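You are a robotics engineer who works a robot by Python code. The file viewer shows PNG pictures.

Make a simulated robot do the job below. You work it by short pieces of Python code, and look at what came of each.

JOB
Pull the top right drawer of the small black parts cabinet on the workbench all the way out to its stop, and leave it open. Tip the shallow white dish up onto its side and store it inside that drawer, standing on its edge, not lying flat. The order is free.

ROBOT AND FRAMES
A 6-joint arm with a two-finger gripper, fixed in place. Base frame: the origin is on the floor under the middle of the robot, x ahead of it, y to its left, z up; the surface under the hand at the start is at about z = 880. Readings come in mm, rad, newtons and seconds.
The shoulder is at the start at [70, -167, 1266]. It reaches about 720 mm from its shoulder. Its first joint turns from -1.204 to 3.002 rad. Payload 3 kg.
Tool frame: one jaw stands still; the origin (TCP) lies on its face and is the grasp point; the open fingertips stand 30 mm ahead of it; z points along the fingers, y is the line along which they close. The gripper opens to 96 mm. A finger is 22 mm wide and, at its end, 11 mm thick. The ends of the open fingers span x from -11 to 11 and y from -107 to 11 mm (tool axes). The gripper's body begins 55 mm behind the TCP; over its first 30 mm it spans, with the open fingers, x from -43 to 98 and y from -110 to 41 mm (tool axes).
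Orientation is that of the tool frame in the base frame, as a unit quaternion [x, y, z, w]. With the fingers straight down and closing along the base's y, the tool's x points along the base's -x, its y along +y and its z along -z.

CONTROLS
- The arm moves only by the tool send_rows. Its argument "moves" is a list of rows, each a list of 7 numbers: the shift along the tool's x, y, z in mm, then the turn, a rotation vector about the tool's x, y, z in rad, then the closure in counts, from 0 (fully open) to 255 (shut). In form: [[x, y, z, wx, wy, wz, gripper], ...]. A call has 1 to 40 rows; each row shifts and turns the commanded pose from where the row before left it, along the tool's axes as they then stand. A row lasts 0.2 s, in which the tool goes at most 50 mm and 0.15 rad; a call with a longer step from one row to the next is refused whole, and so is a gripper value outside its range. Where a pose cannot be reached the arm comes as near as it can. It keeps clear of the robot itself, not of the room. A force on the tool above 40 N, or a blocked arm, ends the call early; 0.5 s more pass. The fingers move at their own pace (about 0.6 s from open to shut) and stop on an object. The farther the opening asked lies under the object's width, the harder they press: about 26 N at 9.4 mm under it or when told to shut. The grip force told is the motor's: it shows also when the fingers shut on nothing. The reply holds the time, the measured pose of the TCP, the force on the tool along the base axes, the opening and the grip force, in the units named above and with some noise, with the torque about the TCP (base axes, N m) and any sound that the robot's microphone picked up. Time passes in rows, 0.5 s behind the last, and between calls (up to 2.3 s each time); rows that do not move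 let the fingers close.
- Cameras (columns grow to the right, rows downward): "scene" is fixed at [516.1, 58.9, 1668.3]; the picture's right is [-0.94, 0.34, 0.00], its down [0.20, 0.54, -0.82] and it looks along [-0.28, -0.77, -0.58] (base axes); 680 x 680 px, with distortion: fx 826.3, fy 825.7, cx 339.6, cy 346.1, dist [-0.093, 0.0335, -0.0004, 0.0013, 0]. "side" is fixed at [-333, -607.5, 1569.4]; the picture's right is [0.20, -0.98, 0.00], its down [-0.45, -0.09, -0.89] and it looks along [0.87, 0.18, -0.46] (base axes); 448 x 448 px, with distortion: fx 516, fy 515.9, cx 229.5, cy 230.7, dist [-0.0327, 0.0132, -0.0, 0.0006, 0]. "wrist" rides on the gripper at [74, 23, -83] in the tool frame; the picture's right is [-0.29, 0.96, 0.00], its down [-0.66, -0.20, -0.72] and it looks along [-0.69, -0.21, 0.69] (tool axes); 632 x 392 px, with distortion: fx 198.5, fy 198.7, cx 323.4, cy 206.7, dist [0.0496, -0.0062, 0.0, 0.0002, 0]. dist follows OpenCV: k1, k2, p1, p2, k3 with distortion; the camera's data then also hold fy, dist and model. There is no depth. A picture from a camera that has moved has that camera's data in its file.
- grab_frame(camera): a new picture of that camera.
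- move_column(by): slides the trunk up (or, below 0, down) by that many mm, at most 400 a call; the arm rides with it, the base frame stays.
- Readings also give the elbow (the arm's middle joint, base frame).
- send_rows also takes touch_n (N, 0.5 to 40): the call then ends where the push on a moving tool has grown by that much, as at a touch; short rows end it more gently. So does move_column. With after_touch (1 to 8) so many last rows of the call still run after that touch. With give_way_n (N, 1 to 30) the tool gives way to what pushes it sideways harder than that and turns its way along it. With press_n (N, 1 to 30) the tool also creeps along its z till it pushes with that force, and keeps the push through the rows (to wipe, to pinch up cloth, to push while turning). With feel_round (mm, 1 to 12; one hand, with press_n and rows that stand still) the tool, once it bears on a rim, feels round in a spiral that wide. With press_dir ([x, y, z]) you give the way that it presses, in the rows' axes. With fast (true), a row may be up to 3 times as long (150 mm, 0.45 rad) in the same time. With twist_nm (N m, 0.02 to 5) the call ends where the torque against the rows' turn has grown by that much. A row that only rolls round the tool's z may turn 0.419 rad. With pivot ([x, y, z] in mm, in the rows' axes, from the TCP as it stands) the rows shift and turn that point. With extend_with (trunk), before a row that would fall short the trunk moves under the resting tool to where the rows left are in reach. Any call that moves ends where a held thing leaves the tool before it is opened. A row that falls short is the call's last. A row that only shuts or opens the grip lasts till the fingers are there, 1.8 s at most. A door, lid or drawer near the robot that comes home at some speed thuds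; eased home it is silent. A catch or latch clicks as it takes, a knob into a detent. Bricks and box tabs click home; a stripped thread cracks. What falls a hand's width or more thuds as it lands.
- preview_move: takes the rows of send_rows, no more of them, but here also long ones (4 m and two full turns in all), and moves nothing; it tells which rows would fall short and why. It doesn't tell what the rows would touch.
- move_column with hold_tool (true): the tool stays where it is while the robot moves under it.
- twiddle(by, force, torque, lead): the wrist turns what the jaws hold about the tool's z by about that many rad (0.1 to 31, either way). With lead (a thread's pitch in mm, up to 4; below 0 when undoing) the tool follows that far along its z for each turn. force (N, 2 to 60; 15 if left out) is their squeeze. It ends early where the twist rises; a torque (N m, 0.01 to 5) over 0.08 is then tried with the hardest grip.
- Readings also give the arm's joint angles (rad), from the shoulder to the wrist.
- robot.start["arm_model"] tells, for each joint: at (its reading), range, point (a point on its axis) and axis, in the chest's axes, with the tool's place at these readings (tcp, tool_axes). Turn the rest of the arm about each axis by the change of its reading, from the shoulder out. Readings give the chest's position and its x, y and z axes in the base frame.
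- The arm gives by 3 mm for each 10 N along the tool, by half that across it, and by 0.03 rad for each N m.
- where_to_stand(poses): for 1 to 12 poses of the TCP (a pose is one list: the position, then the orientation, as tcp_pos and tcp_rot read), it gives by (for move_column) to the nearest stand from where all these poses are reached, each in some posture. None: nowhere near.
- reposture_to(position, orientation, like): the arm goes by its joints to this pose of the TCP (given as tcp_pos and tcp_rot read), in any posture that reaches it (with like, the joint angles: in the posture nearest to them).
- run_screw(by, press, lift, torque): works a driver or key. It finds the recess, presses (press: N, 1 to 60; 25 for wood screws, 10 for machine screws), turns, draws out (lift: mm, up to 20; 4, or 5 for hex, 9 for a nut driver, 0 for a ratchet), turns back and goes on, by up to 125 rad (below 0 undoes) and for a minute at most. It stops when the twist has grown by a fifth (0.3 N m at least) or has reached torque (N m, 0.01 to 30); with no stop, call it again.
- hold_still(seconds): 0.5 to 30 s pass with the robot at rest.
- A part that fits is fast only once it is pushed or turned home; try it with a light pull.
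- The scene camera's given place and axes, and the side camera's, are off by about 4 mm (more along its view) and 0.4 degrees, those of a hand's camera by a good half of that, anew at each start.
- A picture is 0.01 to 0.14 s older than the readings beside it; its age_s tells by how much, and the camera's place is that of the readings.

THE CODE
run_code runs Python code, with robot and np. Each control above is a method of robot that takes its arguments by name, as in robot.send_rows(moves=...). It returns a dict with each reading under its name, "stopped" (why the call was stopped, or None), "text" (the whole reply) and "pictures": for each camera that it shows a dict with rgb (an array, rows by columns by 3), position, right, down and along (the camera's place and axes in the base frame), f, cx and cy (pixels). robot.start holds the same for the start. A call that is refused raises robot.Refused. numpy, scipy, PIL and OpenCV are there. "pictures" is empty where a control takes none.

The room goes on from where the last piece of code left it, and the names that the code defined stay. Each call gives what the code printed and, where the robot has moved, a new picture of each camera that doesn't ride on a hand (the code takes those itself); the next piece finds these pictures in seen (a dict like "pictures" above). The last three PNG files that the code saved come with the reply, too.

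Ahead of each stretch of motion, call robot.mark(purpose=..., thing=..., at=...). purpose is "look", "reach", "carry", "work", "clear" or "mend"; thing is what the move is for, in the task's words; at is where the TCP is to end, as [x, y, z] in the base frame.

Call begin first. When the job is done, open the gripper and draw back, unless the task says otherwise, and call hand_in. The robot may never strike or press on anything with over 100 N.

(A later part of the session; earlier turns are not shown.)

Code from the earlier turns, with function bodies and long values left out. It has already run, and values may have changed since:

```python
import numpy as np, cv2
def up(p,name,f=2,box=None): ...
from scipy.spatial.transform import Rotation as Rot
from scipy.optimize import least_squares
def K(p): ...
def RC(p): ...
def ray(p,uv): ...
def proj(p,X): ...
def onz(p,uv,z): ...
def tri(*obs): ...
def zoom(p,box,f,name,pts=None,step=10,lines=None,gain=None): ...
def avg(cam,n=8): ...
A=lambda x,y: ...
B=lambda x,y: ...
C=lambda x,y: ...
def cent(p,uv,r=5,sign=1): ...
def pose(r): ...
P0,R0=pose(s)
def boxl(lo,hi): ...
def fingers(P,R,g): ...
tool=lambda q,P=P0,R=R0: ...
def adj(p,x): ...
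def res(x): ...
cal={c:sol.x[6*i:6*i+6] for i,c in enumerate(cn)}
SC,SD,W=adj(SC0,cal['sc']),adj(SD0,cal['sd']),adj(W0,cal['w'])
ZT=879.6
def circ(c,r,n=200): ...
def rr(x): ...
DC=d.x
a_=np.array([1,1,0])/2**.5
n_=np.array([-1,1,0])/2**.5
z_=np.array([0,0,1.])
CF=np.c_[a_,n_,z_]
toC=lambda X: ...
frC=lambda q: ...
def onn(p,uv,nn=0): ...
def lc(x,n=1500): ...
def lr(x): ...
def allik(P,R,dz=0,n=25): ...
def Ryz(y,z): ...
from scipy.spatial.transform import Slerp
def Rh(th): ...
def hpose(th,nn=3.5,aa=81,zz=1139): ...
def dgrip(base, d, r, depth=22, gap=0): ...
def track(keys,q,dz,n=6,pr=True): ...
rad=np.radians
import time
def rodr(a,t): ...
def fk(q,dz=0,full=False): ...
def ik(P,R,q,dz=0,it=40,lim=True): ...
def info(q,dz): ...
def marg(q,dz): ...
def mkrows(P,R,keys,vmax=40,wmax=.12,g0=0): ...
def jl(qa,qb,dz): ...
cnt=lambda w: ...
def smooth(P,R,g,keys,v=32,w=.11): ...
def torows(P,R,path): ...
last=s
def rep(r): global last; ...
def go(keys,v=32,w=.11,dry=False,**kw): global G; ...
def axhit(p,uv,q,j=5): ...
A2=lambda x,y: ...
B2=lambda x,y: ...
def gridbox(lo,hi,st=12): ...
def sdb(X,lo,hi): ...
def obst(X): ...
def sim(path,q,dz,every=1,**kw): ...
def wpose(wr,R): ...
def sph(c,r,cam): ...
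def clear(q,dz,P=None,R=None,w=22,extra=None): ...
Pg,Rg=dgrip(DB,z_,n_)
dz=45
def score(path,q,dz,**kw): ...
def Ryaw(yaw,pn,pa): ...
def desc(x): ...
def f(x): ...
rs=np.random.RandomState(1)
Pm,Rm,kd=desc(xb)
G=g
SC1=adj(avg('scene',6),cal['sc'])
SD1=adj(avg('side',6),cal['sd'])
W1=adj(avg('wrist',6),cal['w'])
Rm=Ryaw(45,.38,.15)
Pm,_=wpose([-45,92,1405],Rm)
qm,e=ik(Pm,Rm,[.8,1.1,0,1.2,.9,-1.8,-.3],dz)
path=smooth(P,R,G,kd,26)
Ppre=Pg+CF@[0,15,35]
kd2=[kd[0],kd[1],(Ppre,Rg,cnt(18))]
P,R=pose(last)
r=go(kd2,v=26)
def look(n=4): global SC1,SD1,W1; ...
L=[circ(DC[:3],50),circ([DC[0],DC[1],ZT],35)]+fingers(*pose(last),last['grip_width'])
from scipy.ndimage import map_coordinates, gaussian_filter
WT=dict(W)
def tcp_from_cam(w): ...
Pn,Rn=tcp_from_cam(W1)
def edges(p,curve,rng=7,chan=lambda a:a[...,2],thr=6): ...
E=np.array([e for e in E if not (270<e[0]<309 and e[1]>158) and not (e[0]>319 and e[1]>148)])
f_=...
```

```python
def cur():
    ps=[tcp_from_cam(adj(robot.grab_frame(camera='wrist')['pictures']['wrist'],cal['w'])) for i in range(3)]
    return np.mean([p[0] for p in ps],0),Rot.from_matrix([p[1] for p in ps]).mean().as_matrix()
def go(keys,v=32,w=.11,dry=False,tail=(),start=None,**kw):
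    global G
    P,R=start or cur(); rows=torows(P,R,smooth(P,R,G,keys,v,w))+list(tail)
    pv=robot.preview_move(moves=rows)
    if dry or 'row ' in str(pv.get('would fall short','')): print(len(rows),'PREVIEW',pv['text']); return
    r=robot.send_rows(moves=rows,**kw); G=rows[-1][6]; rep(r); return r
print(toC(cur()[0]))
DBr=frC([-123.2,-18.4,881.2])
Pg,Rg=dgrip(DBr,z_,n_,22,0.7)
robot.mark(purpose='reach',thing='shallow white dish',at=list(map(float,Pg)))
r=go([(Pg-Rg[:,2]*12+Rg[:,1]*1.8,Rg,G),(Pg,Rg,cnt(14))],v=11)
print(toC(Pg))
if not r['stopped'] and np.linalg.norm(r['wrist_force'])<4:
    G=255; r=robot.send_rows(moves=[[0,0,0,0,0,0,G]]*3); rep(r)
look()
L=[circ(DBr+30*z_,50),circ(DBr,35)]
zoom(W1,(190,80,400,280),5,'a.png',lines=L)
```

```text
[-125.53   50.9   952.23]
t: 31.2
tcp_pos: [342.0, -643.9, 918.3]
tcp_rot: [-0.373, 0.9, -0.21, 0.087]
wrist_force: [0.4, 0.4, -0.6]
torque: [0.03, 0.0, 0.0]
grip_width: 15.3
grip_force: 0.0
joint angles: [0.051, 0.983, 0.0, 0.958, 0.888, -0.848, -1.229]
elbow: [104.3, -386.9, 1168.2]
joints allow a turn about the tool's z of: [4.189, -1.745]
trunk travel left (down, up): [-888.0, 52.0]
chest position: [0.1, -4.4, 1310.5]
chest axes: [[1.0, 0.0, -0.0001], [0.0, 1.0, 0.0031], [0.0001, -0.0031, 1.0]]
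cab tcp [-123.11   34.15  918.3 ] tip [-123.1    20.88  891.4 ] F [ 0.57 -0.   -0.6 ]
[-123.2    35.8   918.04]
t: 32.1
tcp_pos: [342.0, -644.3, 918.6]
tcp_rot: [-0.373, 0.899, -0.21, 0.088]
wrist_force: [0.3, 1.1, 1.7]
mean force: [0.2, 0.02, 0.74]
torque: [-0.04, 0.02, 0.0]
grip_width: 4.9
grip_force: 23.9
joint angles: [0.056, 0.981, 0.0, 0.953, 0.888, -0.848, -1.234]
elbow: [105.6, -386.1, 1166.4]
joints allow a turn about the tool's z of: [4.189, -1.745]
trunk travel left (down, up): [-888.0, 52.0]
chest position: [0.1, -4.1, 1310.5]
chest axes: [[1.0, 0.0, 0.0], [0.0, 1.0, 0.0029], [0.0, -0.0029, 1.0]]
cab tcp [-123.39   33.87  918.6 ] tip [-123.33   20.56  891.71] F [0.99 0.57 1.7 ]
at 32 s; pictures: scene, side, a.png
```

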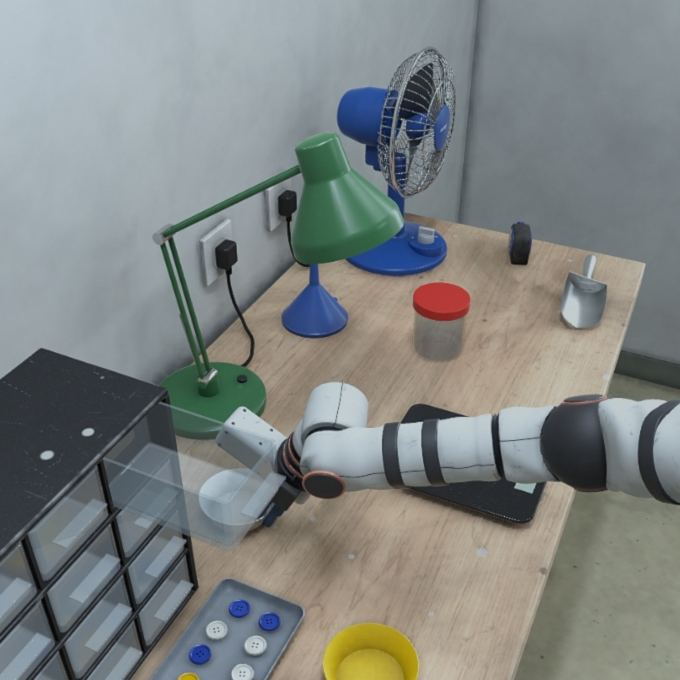

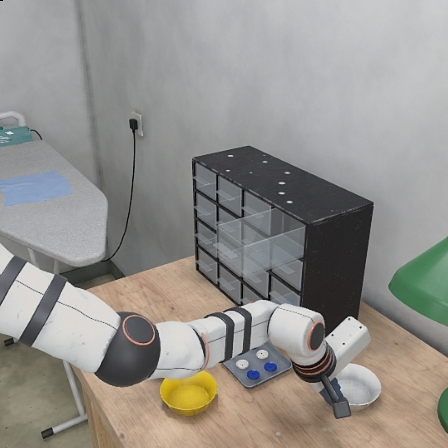

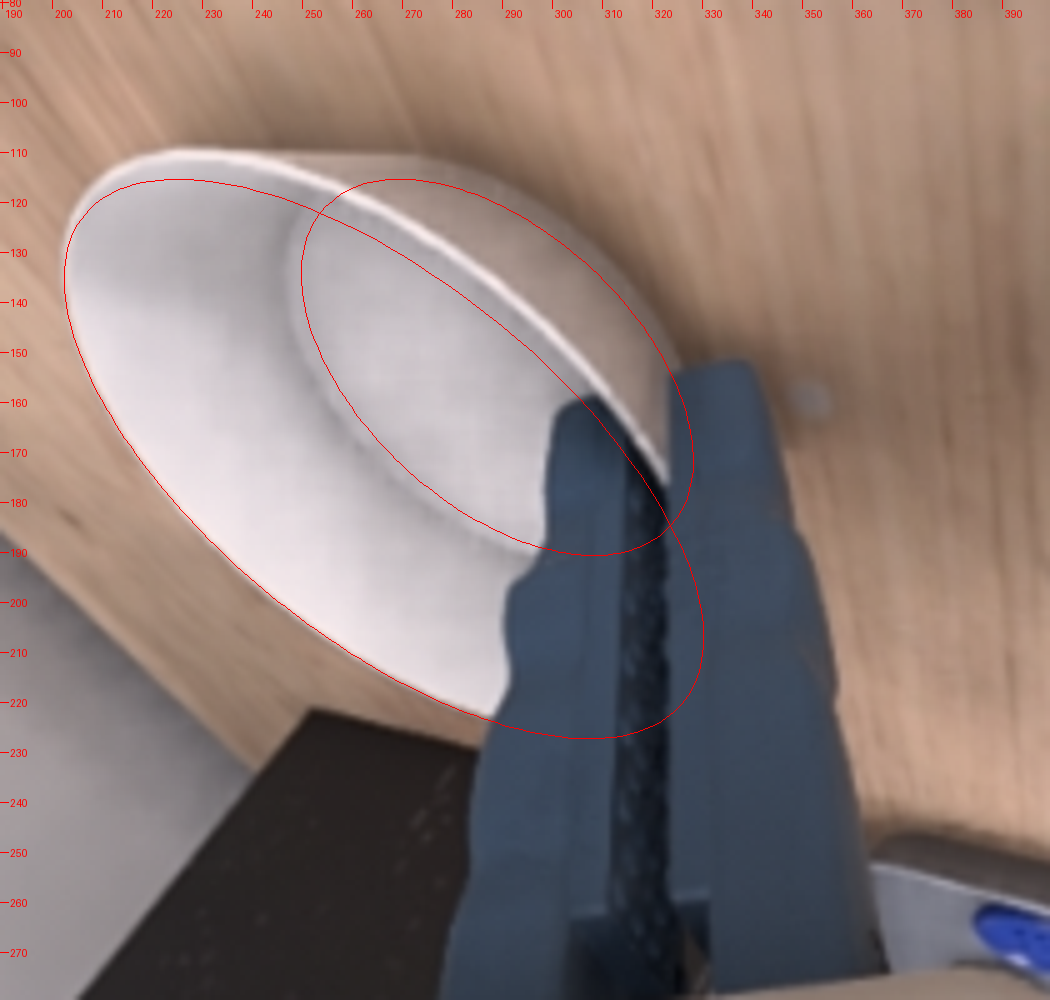

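```python
def circ3(c,d,r,n=120):
    u=np.cross(d,[1,0,0.]) if abs(d[0])<.9 else np.cross(d,[0,1,0.]);u/=np.linalg.norm(u);v=np.cross(d,u);t=np.linspace(0,2*np.pi,n)
    return c+r*(np.outer(np.cos(t),u)+np.outer(np.sin(t),v))
def fitdish(w,c,d):
    wt=dict(WT); wt['rgb']=w['rgb']
    for rng in (8,3):
        E=edges(wt,circ3(c,d,50),rng)
        E=np.array([e for e in E if not (e[0]>284 and e[1]>186) and not (e[0]>295 and e[1]>153)])
        rays=np.array([ray(wt,e)[1] for e in E]); o=wt['position']
        def rs_(x):
            dd=np.array([x[3],x[4],-np.sqrt(1-x[3]**2-x[4]**2)]); X=o+rays*(((x[:3]-o)@dd)/(rays@dd))[:,None]; return np.linalg.norm(X-x[:3],axis=1)-49.7
        f_=least_squares(rs_,np.r_[c,d[:2]],loss='cauchy',f_scale=.4,x_scale=[1,1,1,.02,.02]); c=f_.x[:3]; d=np.array([*f_.x[3:],-np.sqrt(1-f_.x[3]**2-f_.x[4]**2)])
    print('rim c',c,'axis',d.round(3).tolist(),'beta',np.degrees(np.arctan2(-d[1],-d[2])),'res',np.median(np.abs(f_.fun)),len(E))
    return c,d,wt,E
P,R=cur(); c0=R.T@(DBr+30*z_-P); d0=R.T@z_; print(c0,d0)
cT,dT,wt,E=fitdish(W1,c0,d0)
zoom(wt,(190,90,350,240),7,'a.png',pts=E,lines=[circ3(cT,dT,50),circ3(cT-30*dT,dT,35)])
def dishlines(P,R): return [circ3(cT,dT,50)@R.T+P,circ3(cT-30*dT,dT,35)@R.T+P]
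zoom(SC1,(185,430,320,545),8,'b.png',lines=dishlines(P,R)); zoom(SD1,(290,330,395,420),10,'c.png',lines=dishlines(P,R))
```

```text
[ -1.65 -45.1   29.15] [-0.   -0.45 -0.89]
rim c [  0.73 -43.52  29.02] axis [0.025, -0.421, -0.907] beta 24.889145500891885 res 0.0716324211226862 77
at 32 s; pictures: a.png, b.png, c.png
```

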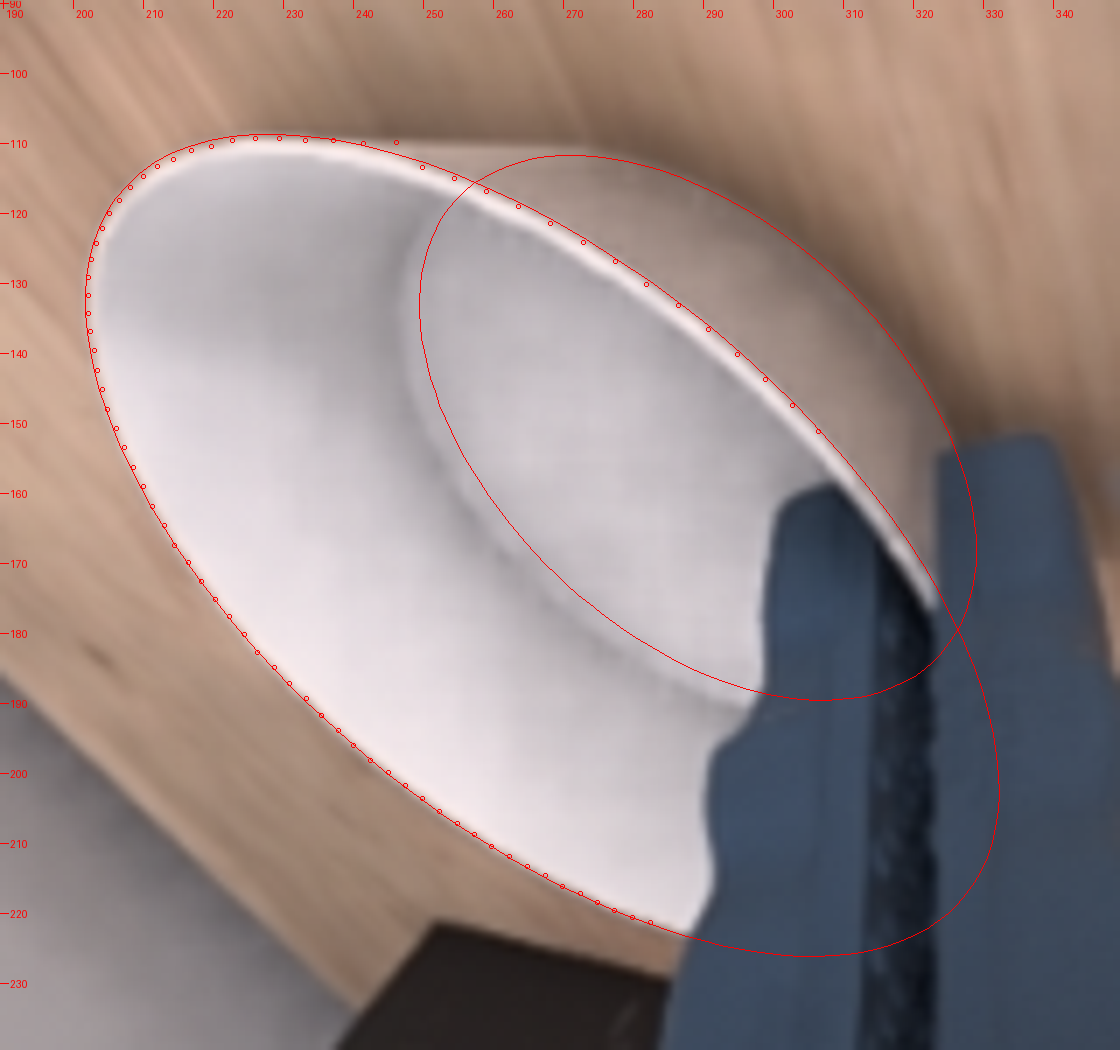

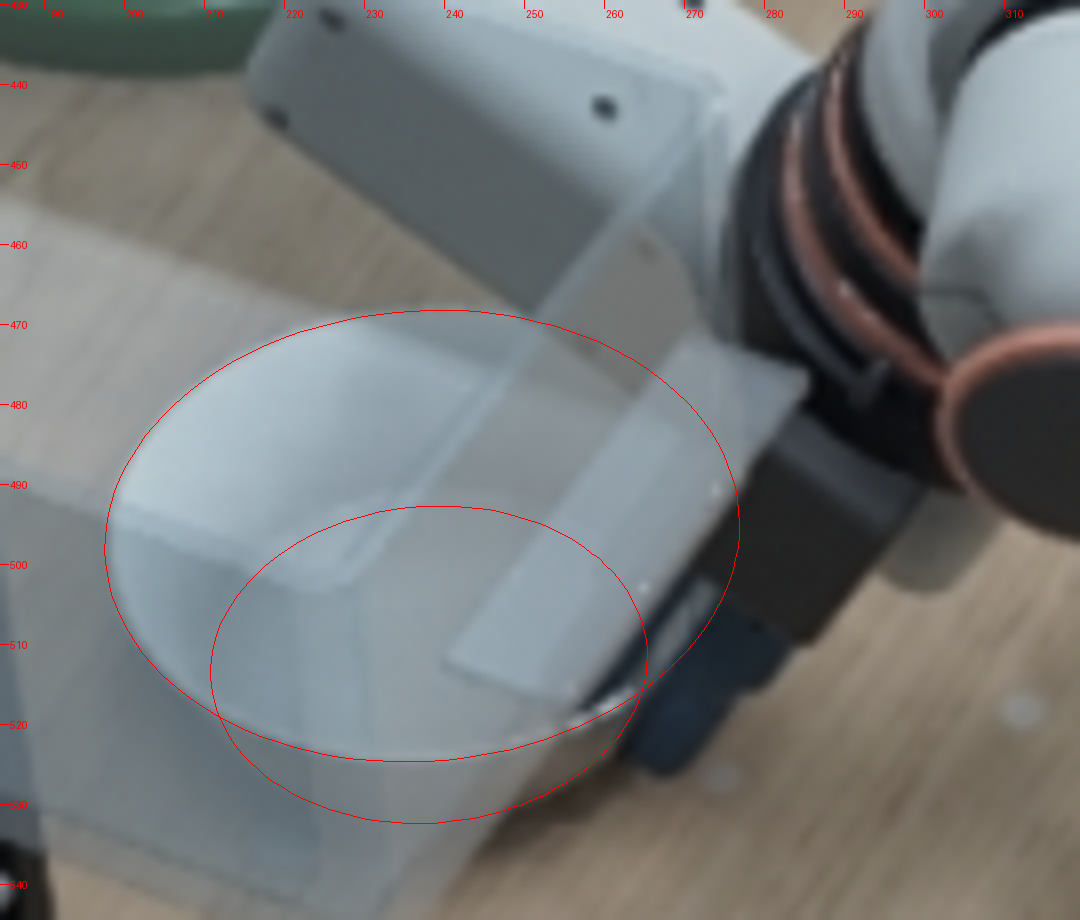

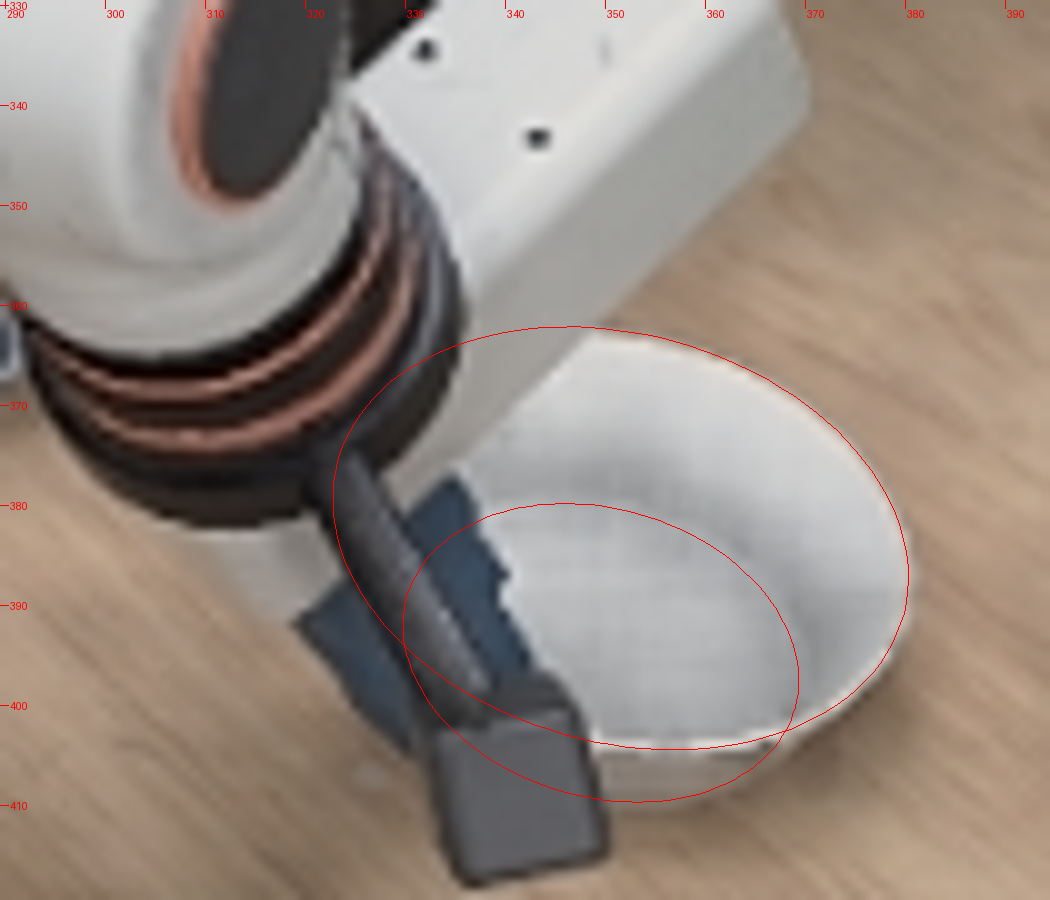

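```python
def placepose(base,phi,tau=0,yaw=0):
    d=-a_*np.cos(tau)+z_*np.sin(tau); up_=z_*np.cos(tau)+a_*np.sin(tau); r=np.cos(phi)*up_+np.sin(phi)*n_
    R=rodr(z_,yaw)@Ryz(r,d)@Ryz([0,1,0],dT).T
    return frC(base)-R@(cT-30*dT),R
DP=np.r_[circ3(cT,dT,50,40),circ3(cT-15*dT,dT,43,30),circ3(cT-30*dT,dT,36,30)]
Pc,Rc=cur(); qc=np.array(last['joint angles']); PHI=rad(5)
Ph,Rh_=placepose([86,64,1232],PHI)
def carry(x,P,R):
    sl=Slerp([0,1],Rot.from_matrix([R,Rh_]))
    Rk=lambda t,v:Rot.from_rotvec(CF@rad(v)).as_matrix()@sl(t).as_matrix()
    return [(P+CF@[0,-4,30],R,255),(*wpose([x[0],x[1],1225],Rk(.15,x[7:10])),255),(*wpose([x[2],x[3],1330],Rk(.35,x[10:13])),255),(*wpose([x[4],x[5],x[6]],Rk(.65,x[13:16])),255),(Ph,Rh_,255)]
def f(x,dz,P):
    path=smooth(P,Rc,255,carry(x,P,Rc),30,.11)
    sv,lm,cl,er=score(path[2:-5],qc,dz,extra=DP); sv2,lm2,cl2,er2=score(path[-5:],[.9,1.2,0,1,1.7,-1.7,.3],dz,extra=DP)
    sv=min(sv,sv2);lm=min(lm,lm2);er=max(er,er2)
    return min(sv/.12,lm/.15,cl/30,cl2/9)-10*er+.1*(sv/.12+cl/30)-.01*len(path),(sv,lm,cl,cl2,er,len(path))
xb=np.array([-120,80,-100,68,-115,72,1415, 0,0,-20, 0,0,-25, 0,0,-10.]); fb=f(xb,45,Pc); print(fb); t0=time.time()
while time.time()-t0<40:
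    x=xb+rs.randn(16)*4*(rs.rand(16)<.35); fx=f(x,45,Pc)
    if fx[0]>fb[0]: xb,fb=x,fx
print(xb,fb)
q=sim(smooth(Pc,Rc,255,carry(xb,Pc,Rc),30,.11),qc,45,extra=DP)
Pp,Rp=placepose([95,64,1160],PHI)
q=sim([(Pp,Rp,255),(Pp-Rp[:,2]*30+5*z_,Rp,200),(Pp-Rp[:,2]*40+5*z_+10*n_,Rp,200)],q,45)
```

```text
(np.float64(-0.6680937471637962), (np.float64(0.12344100989273465), np.float64(0.0), 4, 8, np.float64(0.0544294588741075), 24))
[-128.11   78.6  -112.98   72.9  -125.63   92.8  1431.15  -10.92   -5.83   -7.26  -16.59   -8.67  -41.13  -12.53  -12.27  -26.09] (np.float64(0.9975228924708399), (np.float64(0.12344096372139475), np.float64(0.21815744466207665), 41, 10, np.float64(6.859416419452788e-05), 27))
0 e0.00 dq0.03 [ 0.07  1.    0.94  0.91 -0.86 -1.26] sv 0.16 elb [-107.  382. 1171.] wr [-125.  119. 1097.] tip [-125.   21.  900.] [(9, 'dish-table'), (15, 'fing-table')]
1 e0.00 dq0.08 [ 0.02  1.06  1.01  0.95 -0.89 -1.21] sv 0.17 elb [-119.  381. 1183.] wr [-125.  116. 1117.] tip [-125.   18.  920.] [(29, 'dish-table'), (35, 'fing-table')]
2 e0.00 dq0.12 [-0.01  1.15  1.06  1.07 -0.91 -1.12] sv 0.15 elb [-129.  376. 1203.] wr [-129.  108. 1145.] tip [-121.    9.  949.] [(42, 'fore-drw'), (46, 'wrist-drw')]
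3 e0.00 dq0.07 [ 0.07  1.18  1.05  1.12 -0.96 -1.08] sv 0.14 elb [-126.  368. 1214.] wr [-129.   97. 1174.] tip [-112.   -4.  979.] [(42, 'fore-drw'), (46, 'wrist-drw')]
4 e0.00 dq0.13 [ 0.2   1.18  1.    1.12 -1.04 -1.06] sv 0.13 elb [-117.  359. 1219.] wr [-128.   86. 1200.] tip [-103.  -17. 1007.] [(44, 'fore-drw'), (47, 'wrist-drw')]
5 e0.00 dq0.11 [ 0.31  1.18  0.97  1.12 -1.09 -1.02] sv 0.13 elb [-110.  353. 1224.] wr [-128.   79. 1221.] tip [ -95.  -26. 1031.] [(50, 'wrist-lamp'), (52, 'body-lamp')]
6 e0.00 dq0.10 [ 0.36  1.19  0.98  1.11 -1.13 -0.92] sv 0.13 elb [-109.  350. 1230.] wr [-127.   76. 1239.] tip [ -91.  -31. 1050.] [(51, 'wrist-lamp'), (52, 'body-lamp')]
7 e0.00 dq0.10 [ 0.41  1.19  0.97  1.09 -1.16 -0.82] sv 0.12 elb [-106.  346. 1234.] wr [-125.   74. 1254.] tip [ -88.  -36. 1067.] [(54, 'body-cab'), (54, 'body-lamp')]
8 e0.00 dq0.10 [ 0.47  1.19  0.96  1.07 -1.19 -0.72] sv 0.12 elb [-102.  343. 1237.] wr [-124.   72. 1266.] tip [ -85.  -40. 1081.] [(52, 'body-cab'), (56, 'body-lamp')]
9 e0.00 dq0.10 [ 0.52  1.19  0.96  1.05 -1.22 -0.62] sv 0.12 elb [ -99.  341. 1240.] wr [-123.   71. 1278.] tip [ -83.  -43. 1094.] [(52, 'body-cab'), (59, 'body-lamp')]
10 e0.00 dq0.11 [ 0.56  1.19  0.96  1.03 -1.24 -0.51] sv 0.12 elb [ -97.  339. 1242.] wr [-122.   70. 1289.] tip [ -81.  -46. 1107.] [(53, 'body-cab'), (54, 'body-lamp')]
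11 e0.00 dq0.11 [ 0.6   1.19  0.97  1.01 -1.26 -0.4 ] sv 0.13 elb [ -96.  337. 1245.] wr [-120.   70. 1301.] tip [ -79.  -49. 1121.] [(47, 'body-lamp'), (52, 'body-cab')]
12 e0.00 dq0.12 [ 0.63  1.19  0.99  0.99 -1.28 -0.28] sv 0.13 elb [ -95.  336. 1248.] wr [-117.   71. 1315.] tip [ -75.  -51. 1136.] [(43, 'body-lamp'), (57, 'body-cab')]
13 e0.00 dq0.12 [ 0.66  1.19  1.02  0.97 -1.32 -0.15] sv 0.13 elb [ -94.  334. 1252.] wr [-113.   73. 1330.] tip [ -71.  -51. 1153.] [(42, 'body-lamp'), (58, 'fing-cab')]
14 e0.00 dq0.17 [ 0.84  1.17  0.95  0.97 -1.41 -0.19] sv 0.13 elb [ -83.  327. 1263.] wr [-122.   71. 1352.] tip [ -60.  -48. 1177.] [(47, 'body-lamp'), (47, 'fing-cab')]
15 e0.00 dq0.15 [ 0.98  1.15  0.92  0.98 -1.51 -0.18] sv 0.13 elb [ -75.  321. 1275.] wr [-126.   73. 1378.] tip [ -44.  -41. 1208.] [(43, 'dish-cab'), (43, 'fing-cab')]
16 e0.00 dq0.12 [ 1.1   1.14  0.93  1.01 -1.61 -0.13] sv 0.13 elb [ -70.  318. 1286.] wr [-126.   77. 1404.] tip [ -24.  -31. 1241.] [(41, 'dish-cab'), (55, 'dish-drw')]
17 e0.00 dq0.09 [ 1.16  1.14  0.96  1.07 -1.67 -0.04] sv 0.14 elb [ -69.  317. 1293.] wr [-125.   83. 1424.] tip [  -4.  -19. 1271.] [(41, 'dish-cab'), (56, 'dish-drw')]
18 e0.00 dq0.13 [ 1.15  1.17  1.02  1.2  -1.68  0.07] sv 0.14 elb [ -76.  320. 1294.] wr [-124.   89. 1435.] tip [  14.   -8. 1293.] [(48, 'dish-cab'), (61, 'dish-drw')]
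19 e0.00 dq0.20 [ 1.05  1.24  1.08  1.4  -1.62  0.16] sv 0.13 elb [ -93.  327. 1293.] wr [-126.   92. 1431.] tip [  27.    2. 1301.] [(51, 'dish-cab'), (61, 'dish-drw')]
20 e0.00 dq0.07 [ 1.11  1.21  1.04  1.42 -1.69  0.21] sv 0.14 elb [ -85.  323. 1294.] wr [-125.   88. 1429.] tip [  38.   13. 1301.] [(45, 'dish-cab'), (54, 'dish-drw')]
21 e0.00 dq0.06 [ 1.14  1.19  1.    1.45 -1.75  0.27] sv 0.14 elb [ -80.  321. 1296.] wr [-124.   83. 1425.] tip [  47.   23. 1300.] [(42, 'dish-cab'), (49, 'dish-drw')]
22 e0.00 dq0.07 [ 1.15  1.19  0.97  1.52 -1.78  0.33] sv 0.13 elb [ -80.  321. 1296.] wr [-123.   79. 1417.] tip [  56.   34. 1298.] [(39, 'dish-cab'), (43, 'dish-drw')]
23 e0.00 dq0.10 [ 1.11  1.2   0.96  1.62 -1.79  0.39] sv 0.13 elb [ -83.  322. 1294.] wr [-123.   75. 1405.] tip [  64.   45. 1293.] [(36, 'dish-cab'), (36, 'dish-drw')]
24 e0.00 dq0.13 [ 1.04  1.22  0.95  1.75 -1.78  0.43] sv 0.13 elb [ -89.  326. 1290.] wr [-123.   71. 1387.] tip [  70.   56. 1284.] [(25, 'dish-drw'), (34, 'dish-cab')]
25 e0.00 dq0.10 [ 0.97  1.25  0.94  1.85 -1.76  0.45] sv 0.12 elb [ -94.  329. 1286.] wr [-124.   70. 1372.] tip [  74.   63. 1276.] [(16, 'dish-drw'), (33, 'dish-cab')]
26 e0.00 dq0.05 [ 0.93  1.26  0.94  1.9  -1.75  0.46] sv 0.12 elb [ -97.  330. 1285.] wr [-124.   69. 1364.] tip [  75.   67. 1271.] [(10, 'dish-drw'), (32, 'dish-cab')]
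0 e0.00 dq0.34 [ 0.59  1.3   0.97  2.11 -1.56  0.3 ] sv 0.13 elb [-113.  342. 1267.] wr [-115.   69. 1292.] tip [  84.   67. 1199.] [(16, 'fing-drw'), (26, 'body-drw')]
1 e0.00 dq0.11 [ 0.7   1.31  0.88  2.06 -1.67  0.29] sv 0.10 elb [-112.  339. 1277.] wr [-142.   69. 1309.] tip [  57.   67. 1217.] [(15, 'fing-drw'), (54, 'fing-cab')]
2 e0.00 dq0.21 [ 0.5   1.43  0.93  2.27 -1.6   0.26] sv 0.09 elb [-132.  351. 1291.] wr [-152.   79. 1314.] tip [  48.   77. 1221.] [(19, 'fing-drw'), (55, 'wrist-lamp')]
at 32 s; pictures: none, as the robot has not moved
```

```python
x=xb.copy(); x[6]=1420; x[5]=88; x[12]=-35; x[15]=-20
fx=f(x,45,Pc); print(fx)
if fx[1][2]<30 or fx[1][4]>.005 or fx[1][1]<.12: x=xb
robot.mark(purpose='carry',thing='shallow white dish',at=list(map(float,Ph)))
r=go(carry(x,Pc,Rc),v=30,w=.11,start=(Pc,Rc))
look(); P,R=cur()
cT,dT,wt,E=fitdish(W1,cT,dT)
print('base',toC(P+R@(cT-30*dT)),'axis',((R@dT)@CF).round(3).tolist())
DRW=[frC(l) for l in boxl((11,-25,1110),(95.5,124,1168))]
L=dishlines(P,R)+DRW
zoom(W1,(130,60,400,330),4,'a.png',lines=L); zoom(SC1,(70,330,310,570),5,'b.png',lines=L); zoom(SD1,(185,140,325,300),7,'c.png',lines=L)
```

```text
(np.float64(0.8953010274915307), (np.float64(0.12344089977790534), np.float64(0.23431000023274695), 29, 10, np.float64(8.997223233903035e-05), 27))
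t: 38.1
tcp_pos: [441.4, -498.0, 1284.5]
tcp_rot: [0.293, 0.791, 0.486, 0.228]
wrist_force: [-0.2, -0.5, 0.6]
torque: [0.0, 0.0, 0.01]
grip_width: 4.9
grip_force: 24.0
joint angles: [0.867, 1.288, 0.0, 0.995, 1.969, -1.709, 0.483]
elbow: [143.2, -417.5, 1282.5]
joints allow a turn about the tool's z of: [2.443, -3.491]
trunk travel left (down, up): [-888.0, 52.0]
chest position: [0.3, -4.4, 1310.5]
chest axes: [[1.0, 0.0, -0.0002], [0.0, 1.0, 0.0032], [0.0002, -0.0032, 1.0]]
cab tcp [  50.35   67.03 1284.5 ] tip [  77.52   66.82 1271.8 ] F [-0.49 -0.21  0.6 ]
rim c [  1.43 -41.33  26.87] axis [0.022, -0.42, -0.907] beta 24.820174522121068 res 0.08523593334200541 63
base [  85.01   66.96 1232.25] axis [-1.0, -0.006, 0.005]
at 38 s; pictures: scene, side, a.png, b.png, c.png
```

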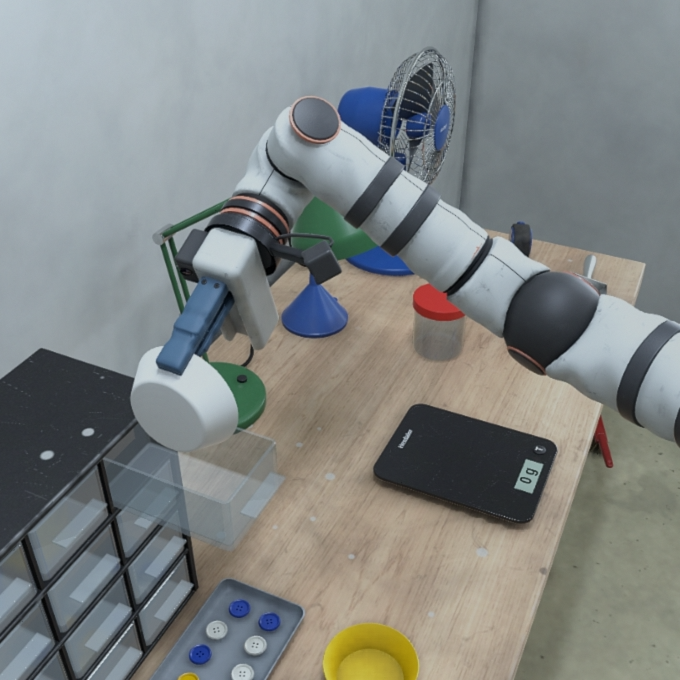

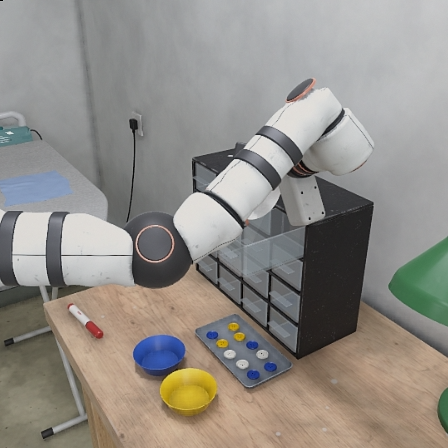

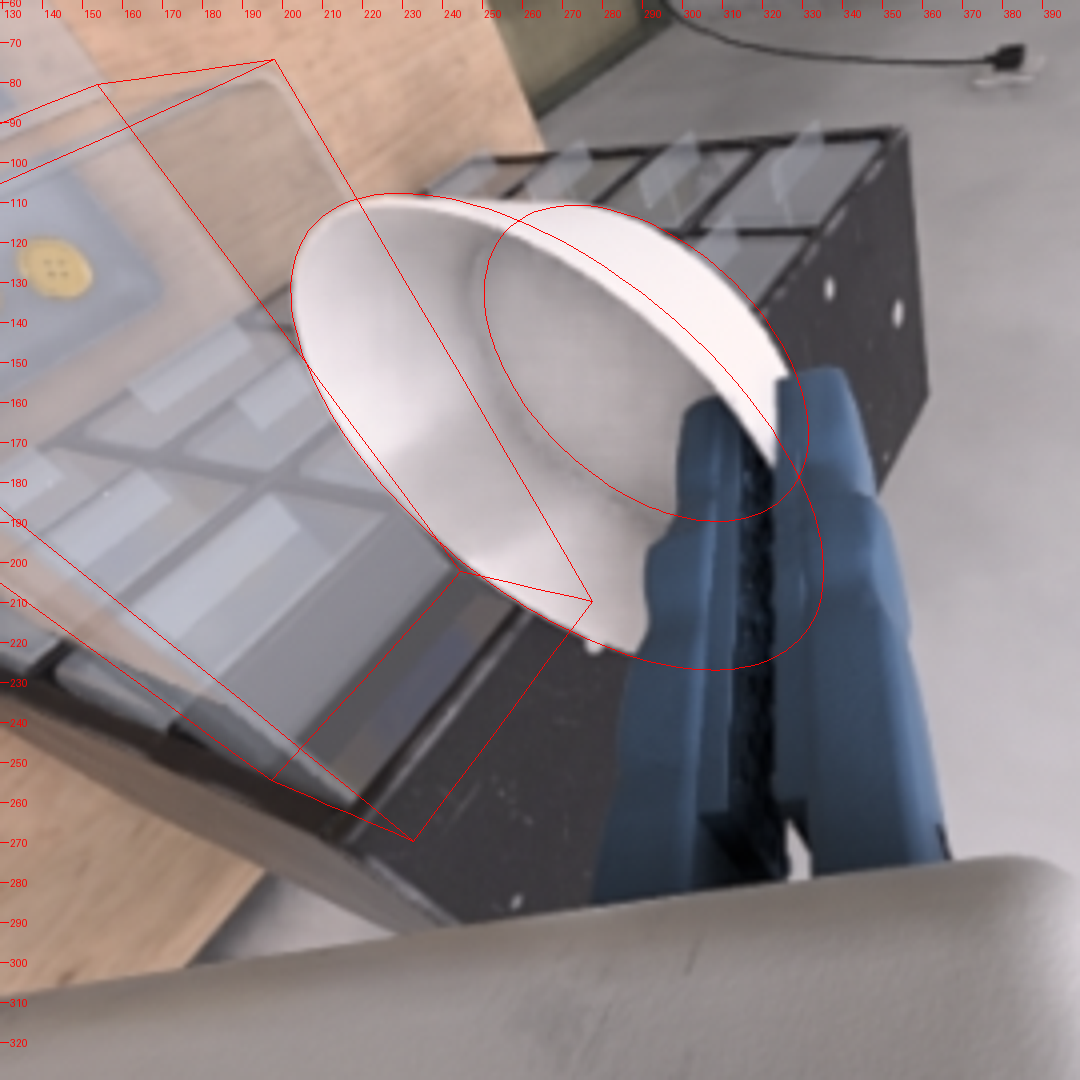

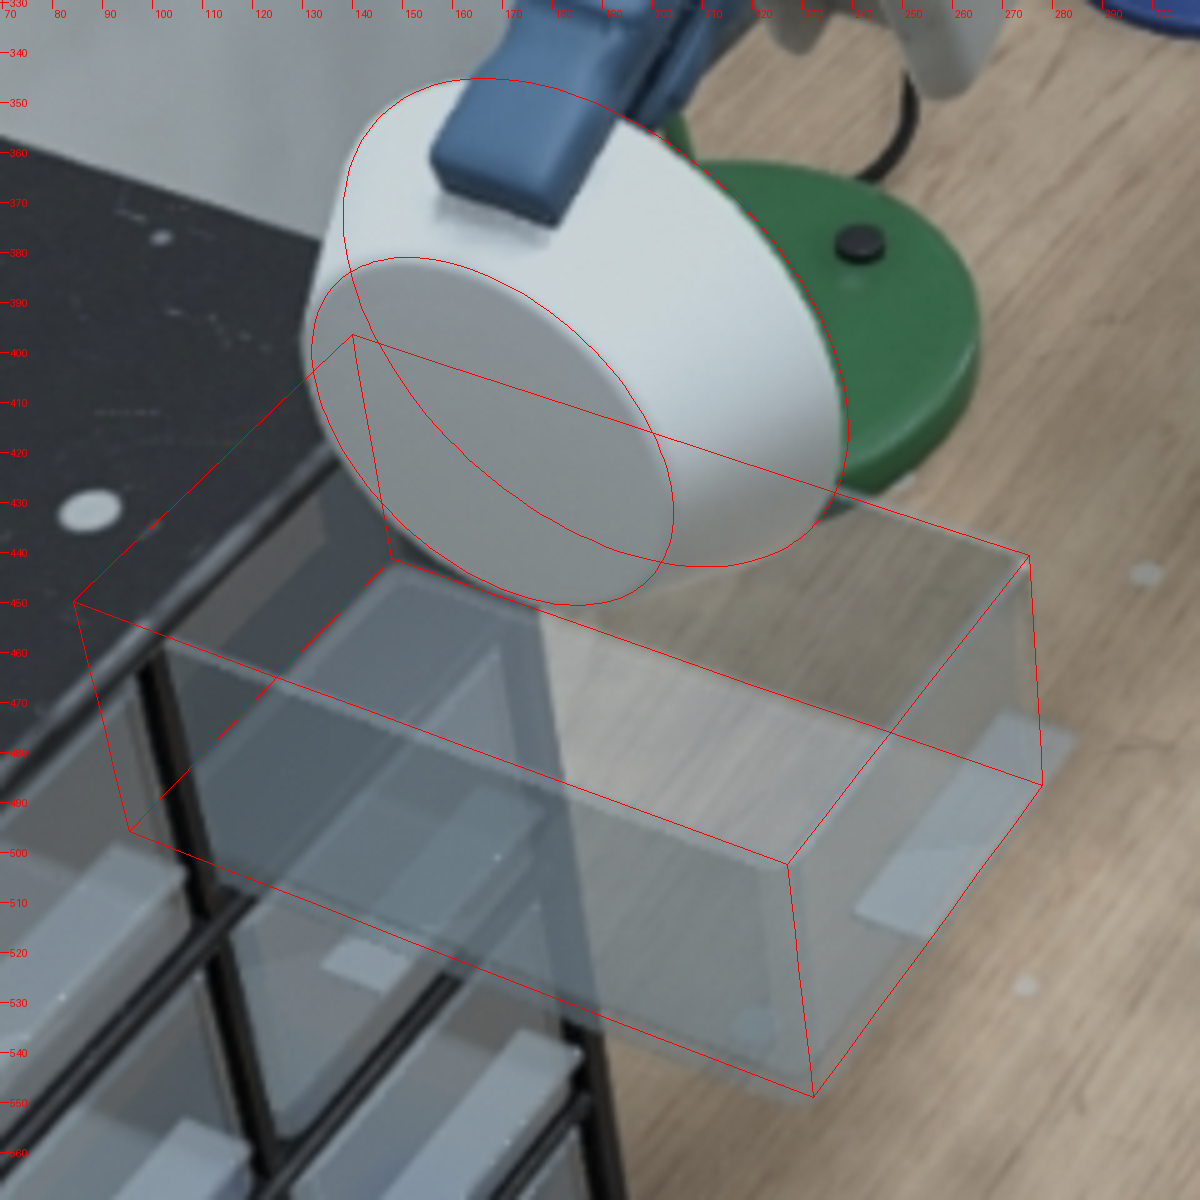

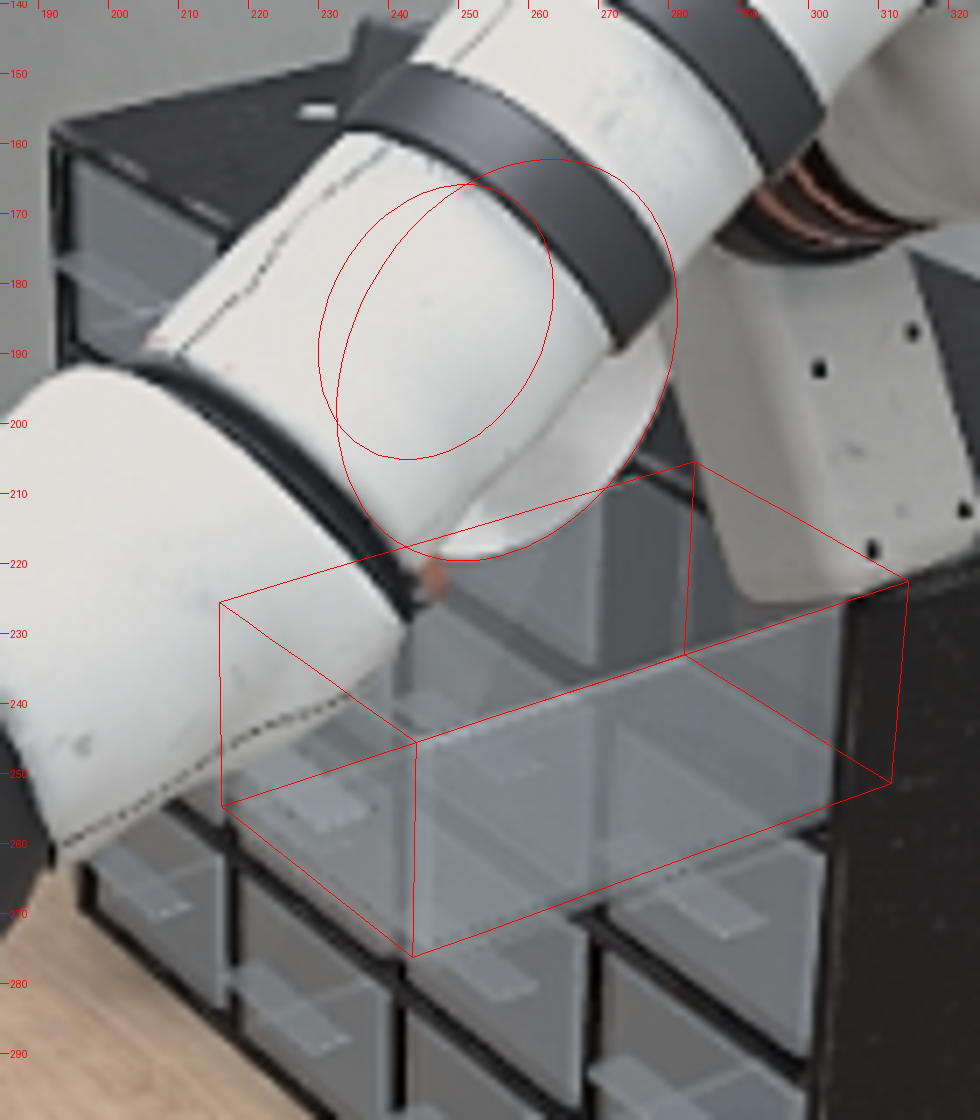

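```python
cT=np.array([0.73,-43.52,29.02]); dT=np.array([0.025,-0.421,-0.907]); dT/=np.linalg.norm(dT)
def dstate():
    P,R=cur(); print('dish base',toC(P+R@(cT-30*dT)),'axis',((R@dT)@CF).round(3).tolist()); return P,R
dstate()
Pp,Rp=placepose([95.5,60,1160],PHI)
robot.mark(purpose='carry',thing='shallow white dish',at=list(map(float,Pp)))
r=go([(*placepose([87.5,60.5,1205],PHI),255),(*placepose([90,60,1165.5],PHI),255)],v=14)
P,R=dstate()
if not r['stopped'] and np.linalg.norm(r['wrist_force'])<2.5:
    r=robot.send_rows(moves=[[*map(float,R.T@a_*.8),0,0,0,255]]*12,touch_n=2); rep(r)
P,R=dstate(); look(); L=dishlines(P,R)+DRW
zoom(W1,(110,40,400,330),4,'a.png',lines=L); zoom(SC1,(70,370,310,570),5,'b.png',lines=L); zoom(SD1,(185,170,325,300),7,'c.png',lines=L)
```

```text
dish base [  86.06   65.99 1229.46] axis [-1.0, -0.003, 0.004]
t: 40.1
tcp_pos: [447.8, -498.0, 1219.9]
tcp_rot: [0.296, 0.79, 0.487, 0.229]
wrist_force: [-0.3, 0.1, 0.3]
torque: [-0.04, -0.07, -0.01]
grip_width: 4.9
grip_force: 23.3
joint angles: [0.62, 1.299, 0.0, 0.976, 2.094, -1.567, 0.325]
elbow: [134.1, -422.8, 1269.7]
joints allow a turn about the tool's z of: [2.618, -3.316]
trunk travel left (down, up): [-888.0, 52.0]
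chest position: [-0.2, -4.2, 1310.8]
chest axes: [[1.0, 0.0, -0.0004], [0.0, 1.0, 0.0032], [0.0004, -0.0032, 1.0]]
cab tcp [  54.87   62.51 1219.9 ] tip [  82.07   62.16 1207.25] F [-0.14  0.28  0.3 ]
dish base [  90.73   59.33 1165.79] axis [-1.0, 0.005, 0.005]
t: 42.3
tcp_pos: [450.3, -495.5, 1219.6]
tcp_rot: [0.296, 0.79, 0.486, 0.229]
wrist_force: [-0.9, 0.3, 0.8]
torque: [0.0, 0.0, 0.03]
grip_width: 4.9
grip_force: 23.8
joint angles: [0.613, 1.299, 0.0, 0.997, 2.098, -1.555, 0.337]
elbow: [132.9, -418.6, 1267.2]
joints allow a turn about the tool's z of: [2.618, -3.316]
trunk travel left (down, up): [-888.0, 52.0]
chest position: [-0.4, -4.4, 1310.8]
chest axes: [[1.0, 0.0, -0.0002], [0.0, 1.0, 0.0034], [0.0002, -0.0034, 1.0]]
stopped in row 8: the force on the tool changed by as much as was asked; the commanded pose now lies on the row's line, as far along as the tool got
cab tcp [  58.41   62.51 1219.6 ] tip [  85.59   62.14 1206.91] F [-0.42  0.85  0.8 ]
dish base [  95.03   59.68 1167.87] axis [-1.0, 0.004, 0.003]
at 42 s; pictures: scene, side, a.png, b.png, c.png
```

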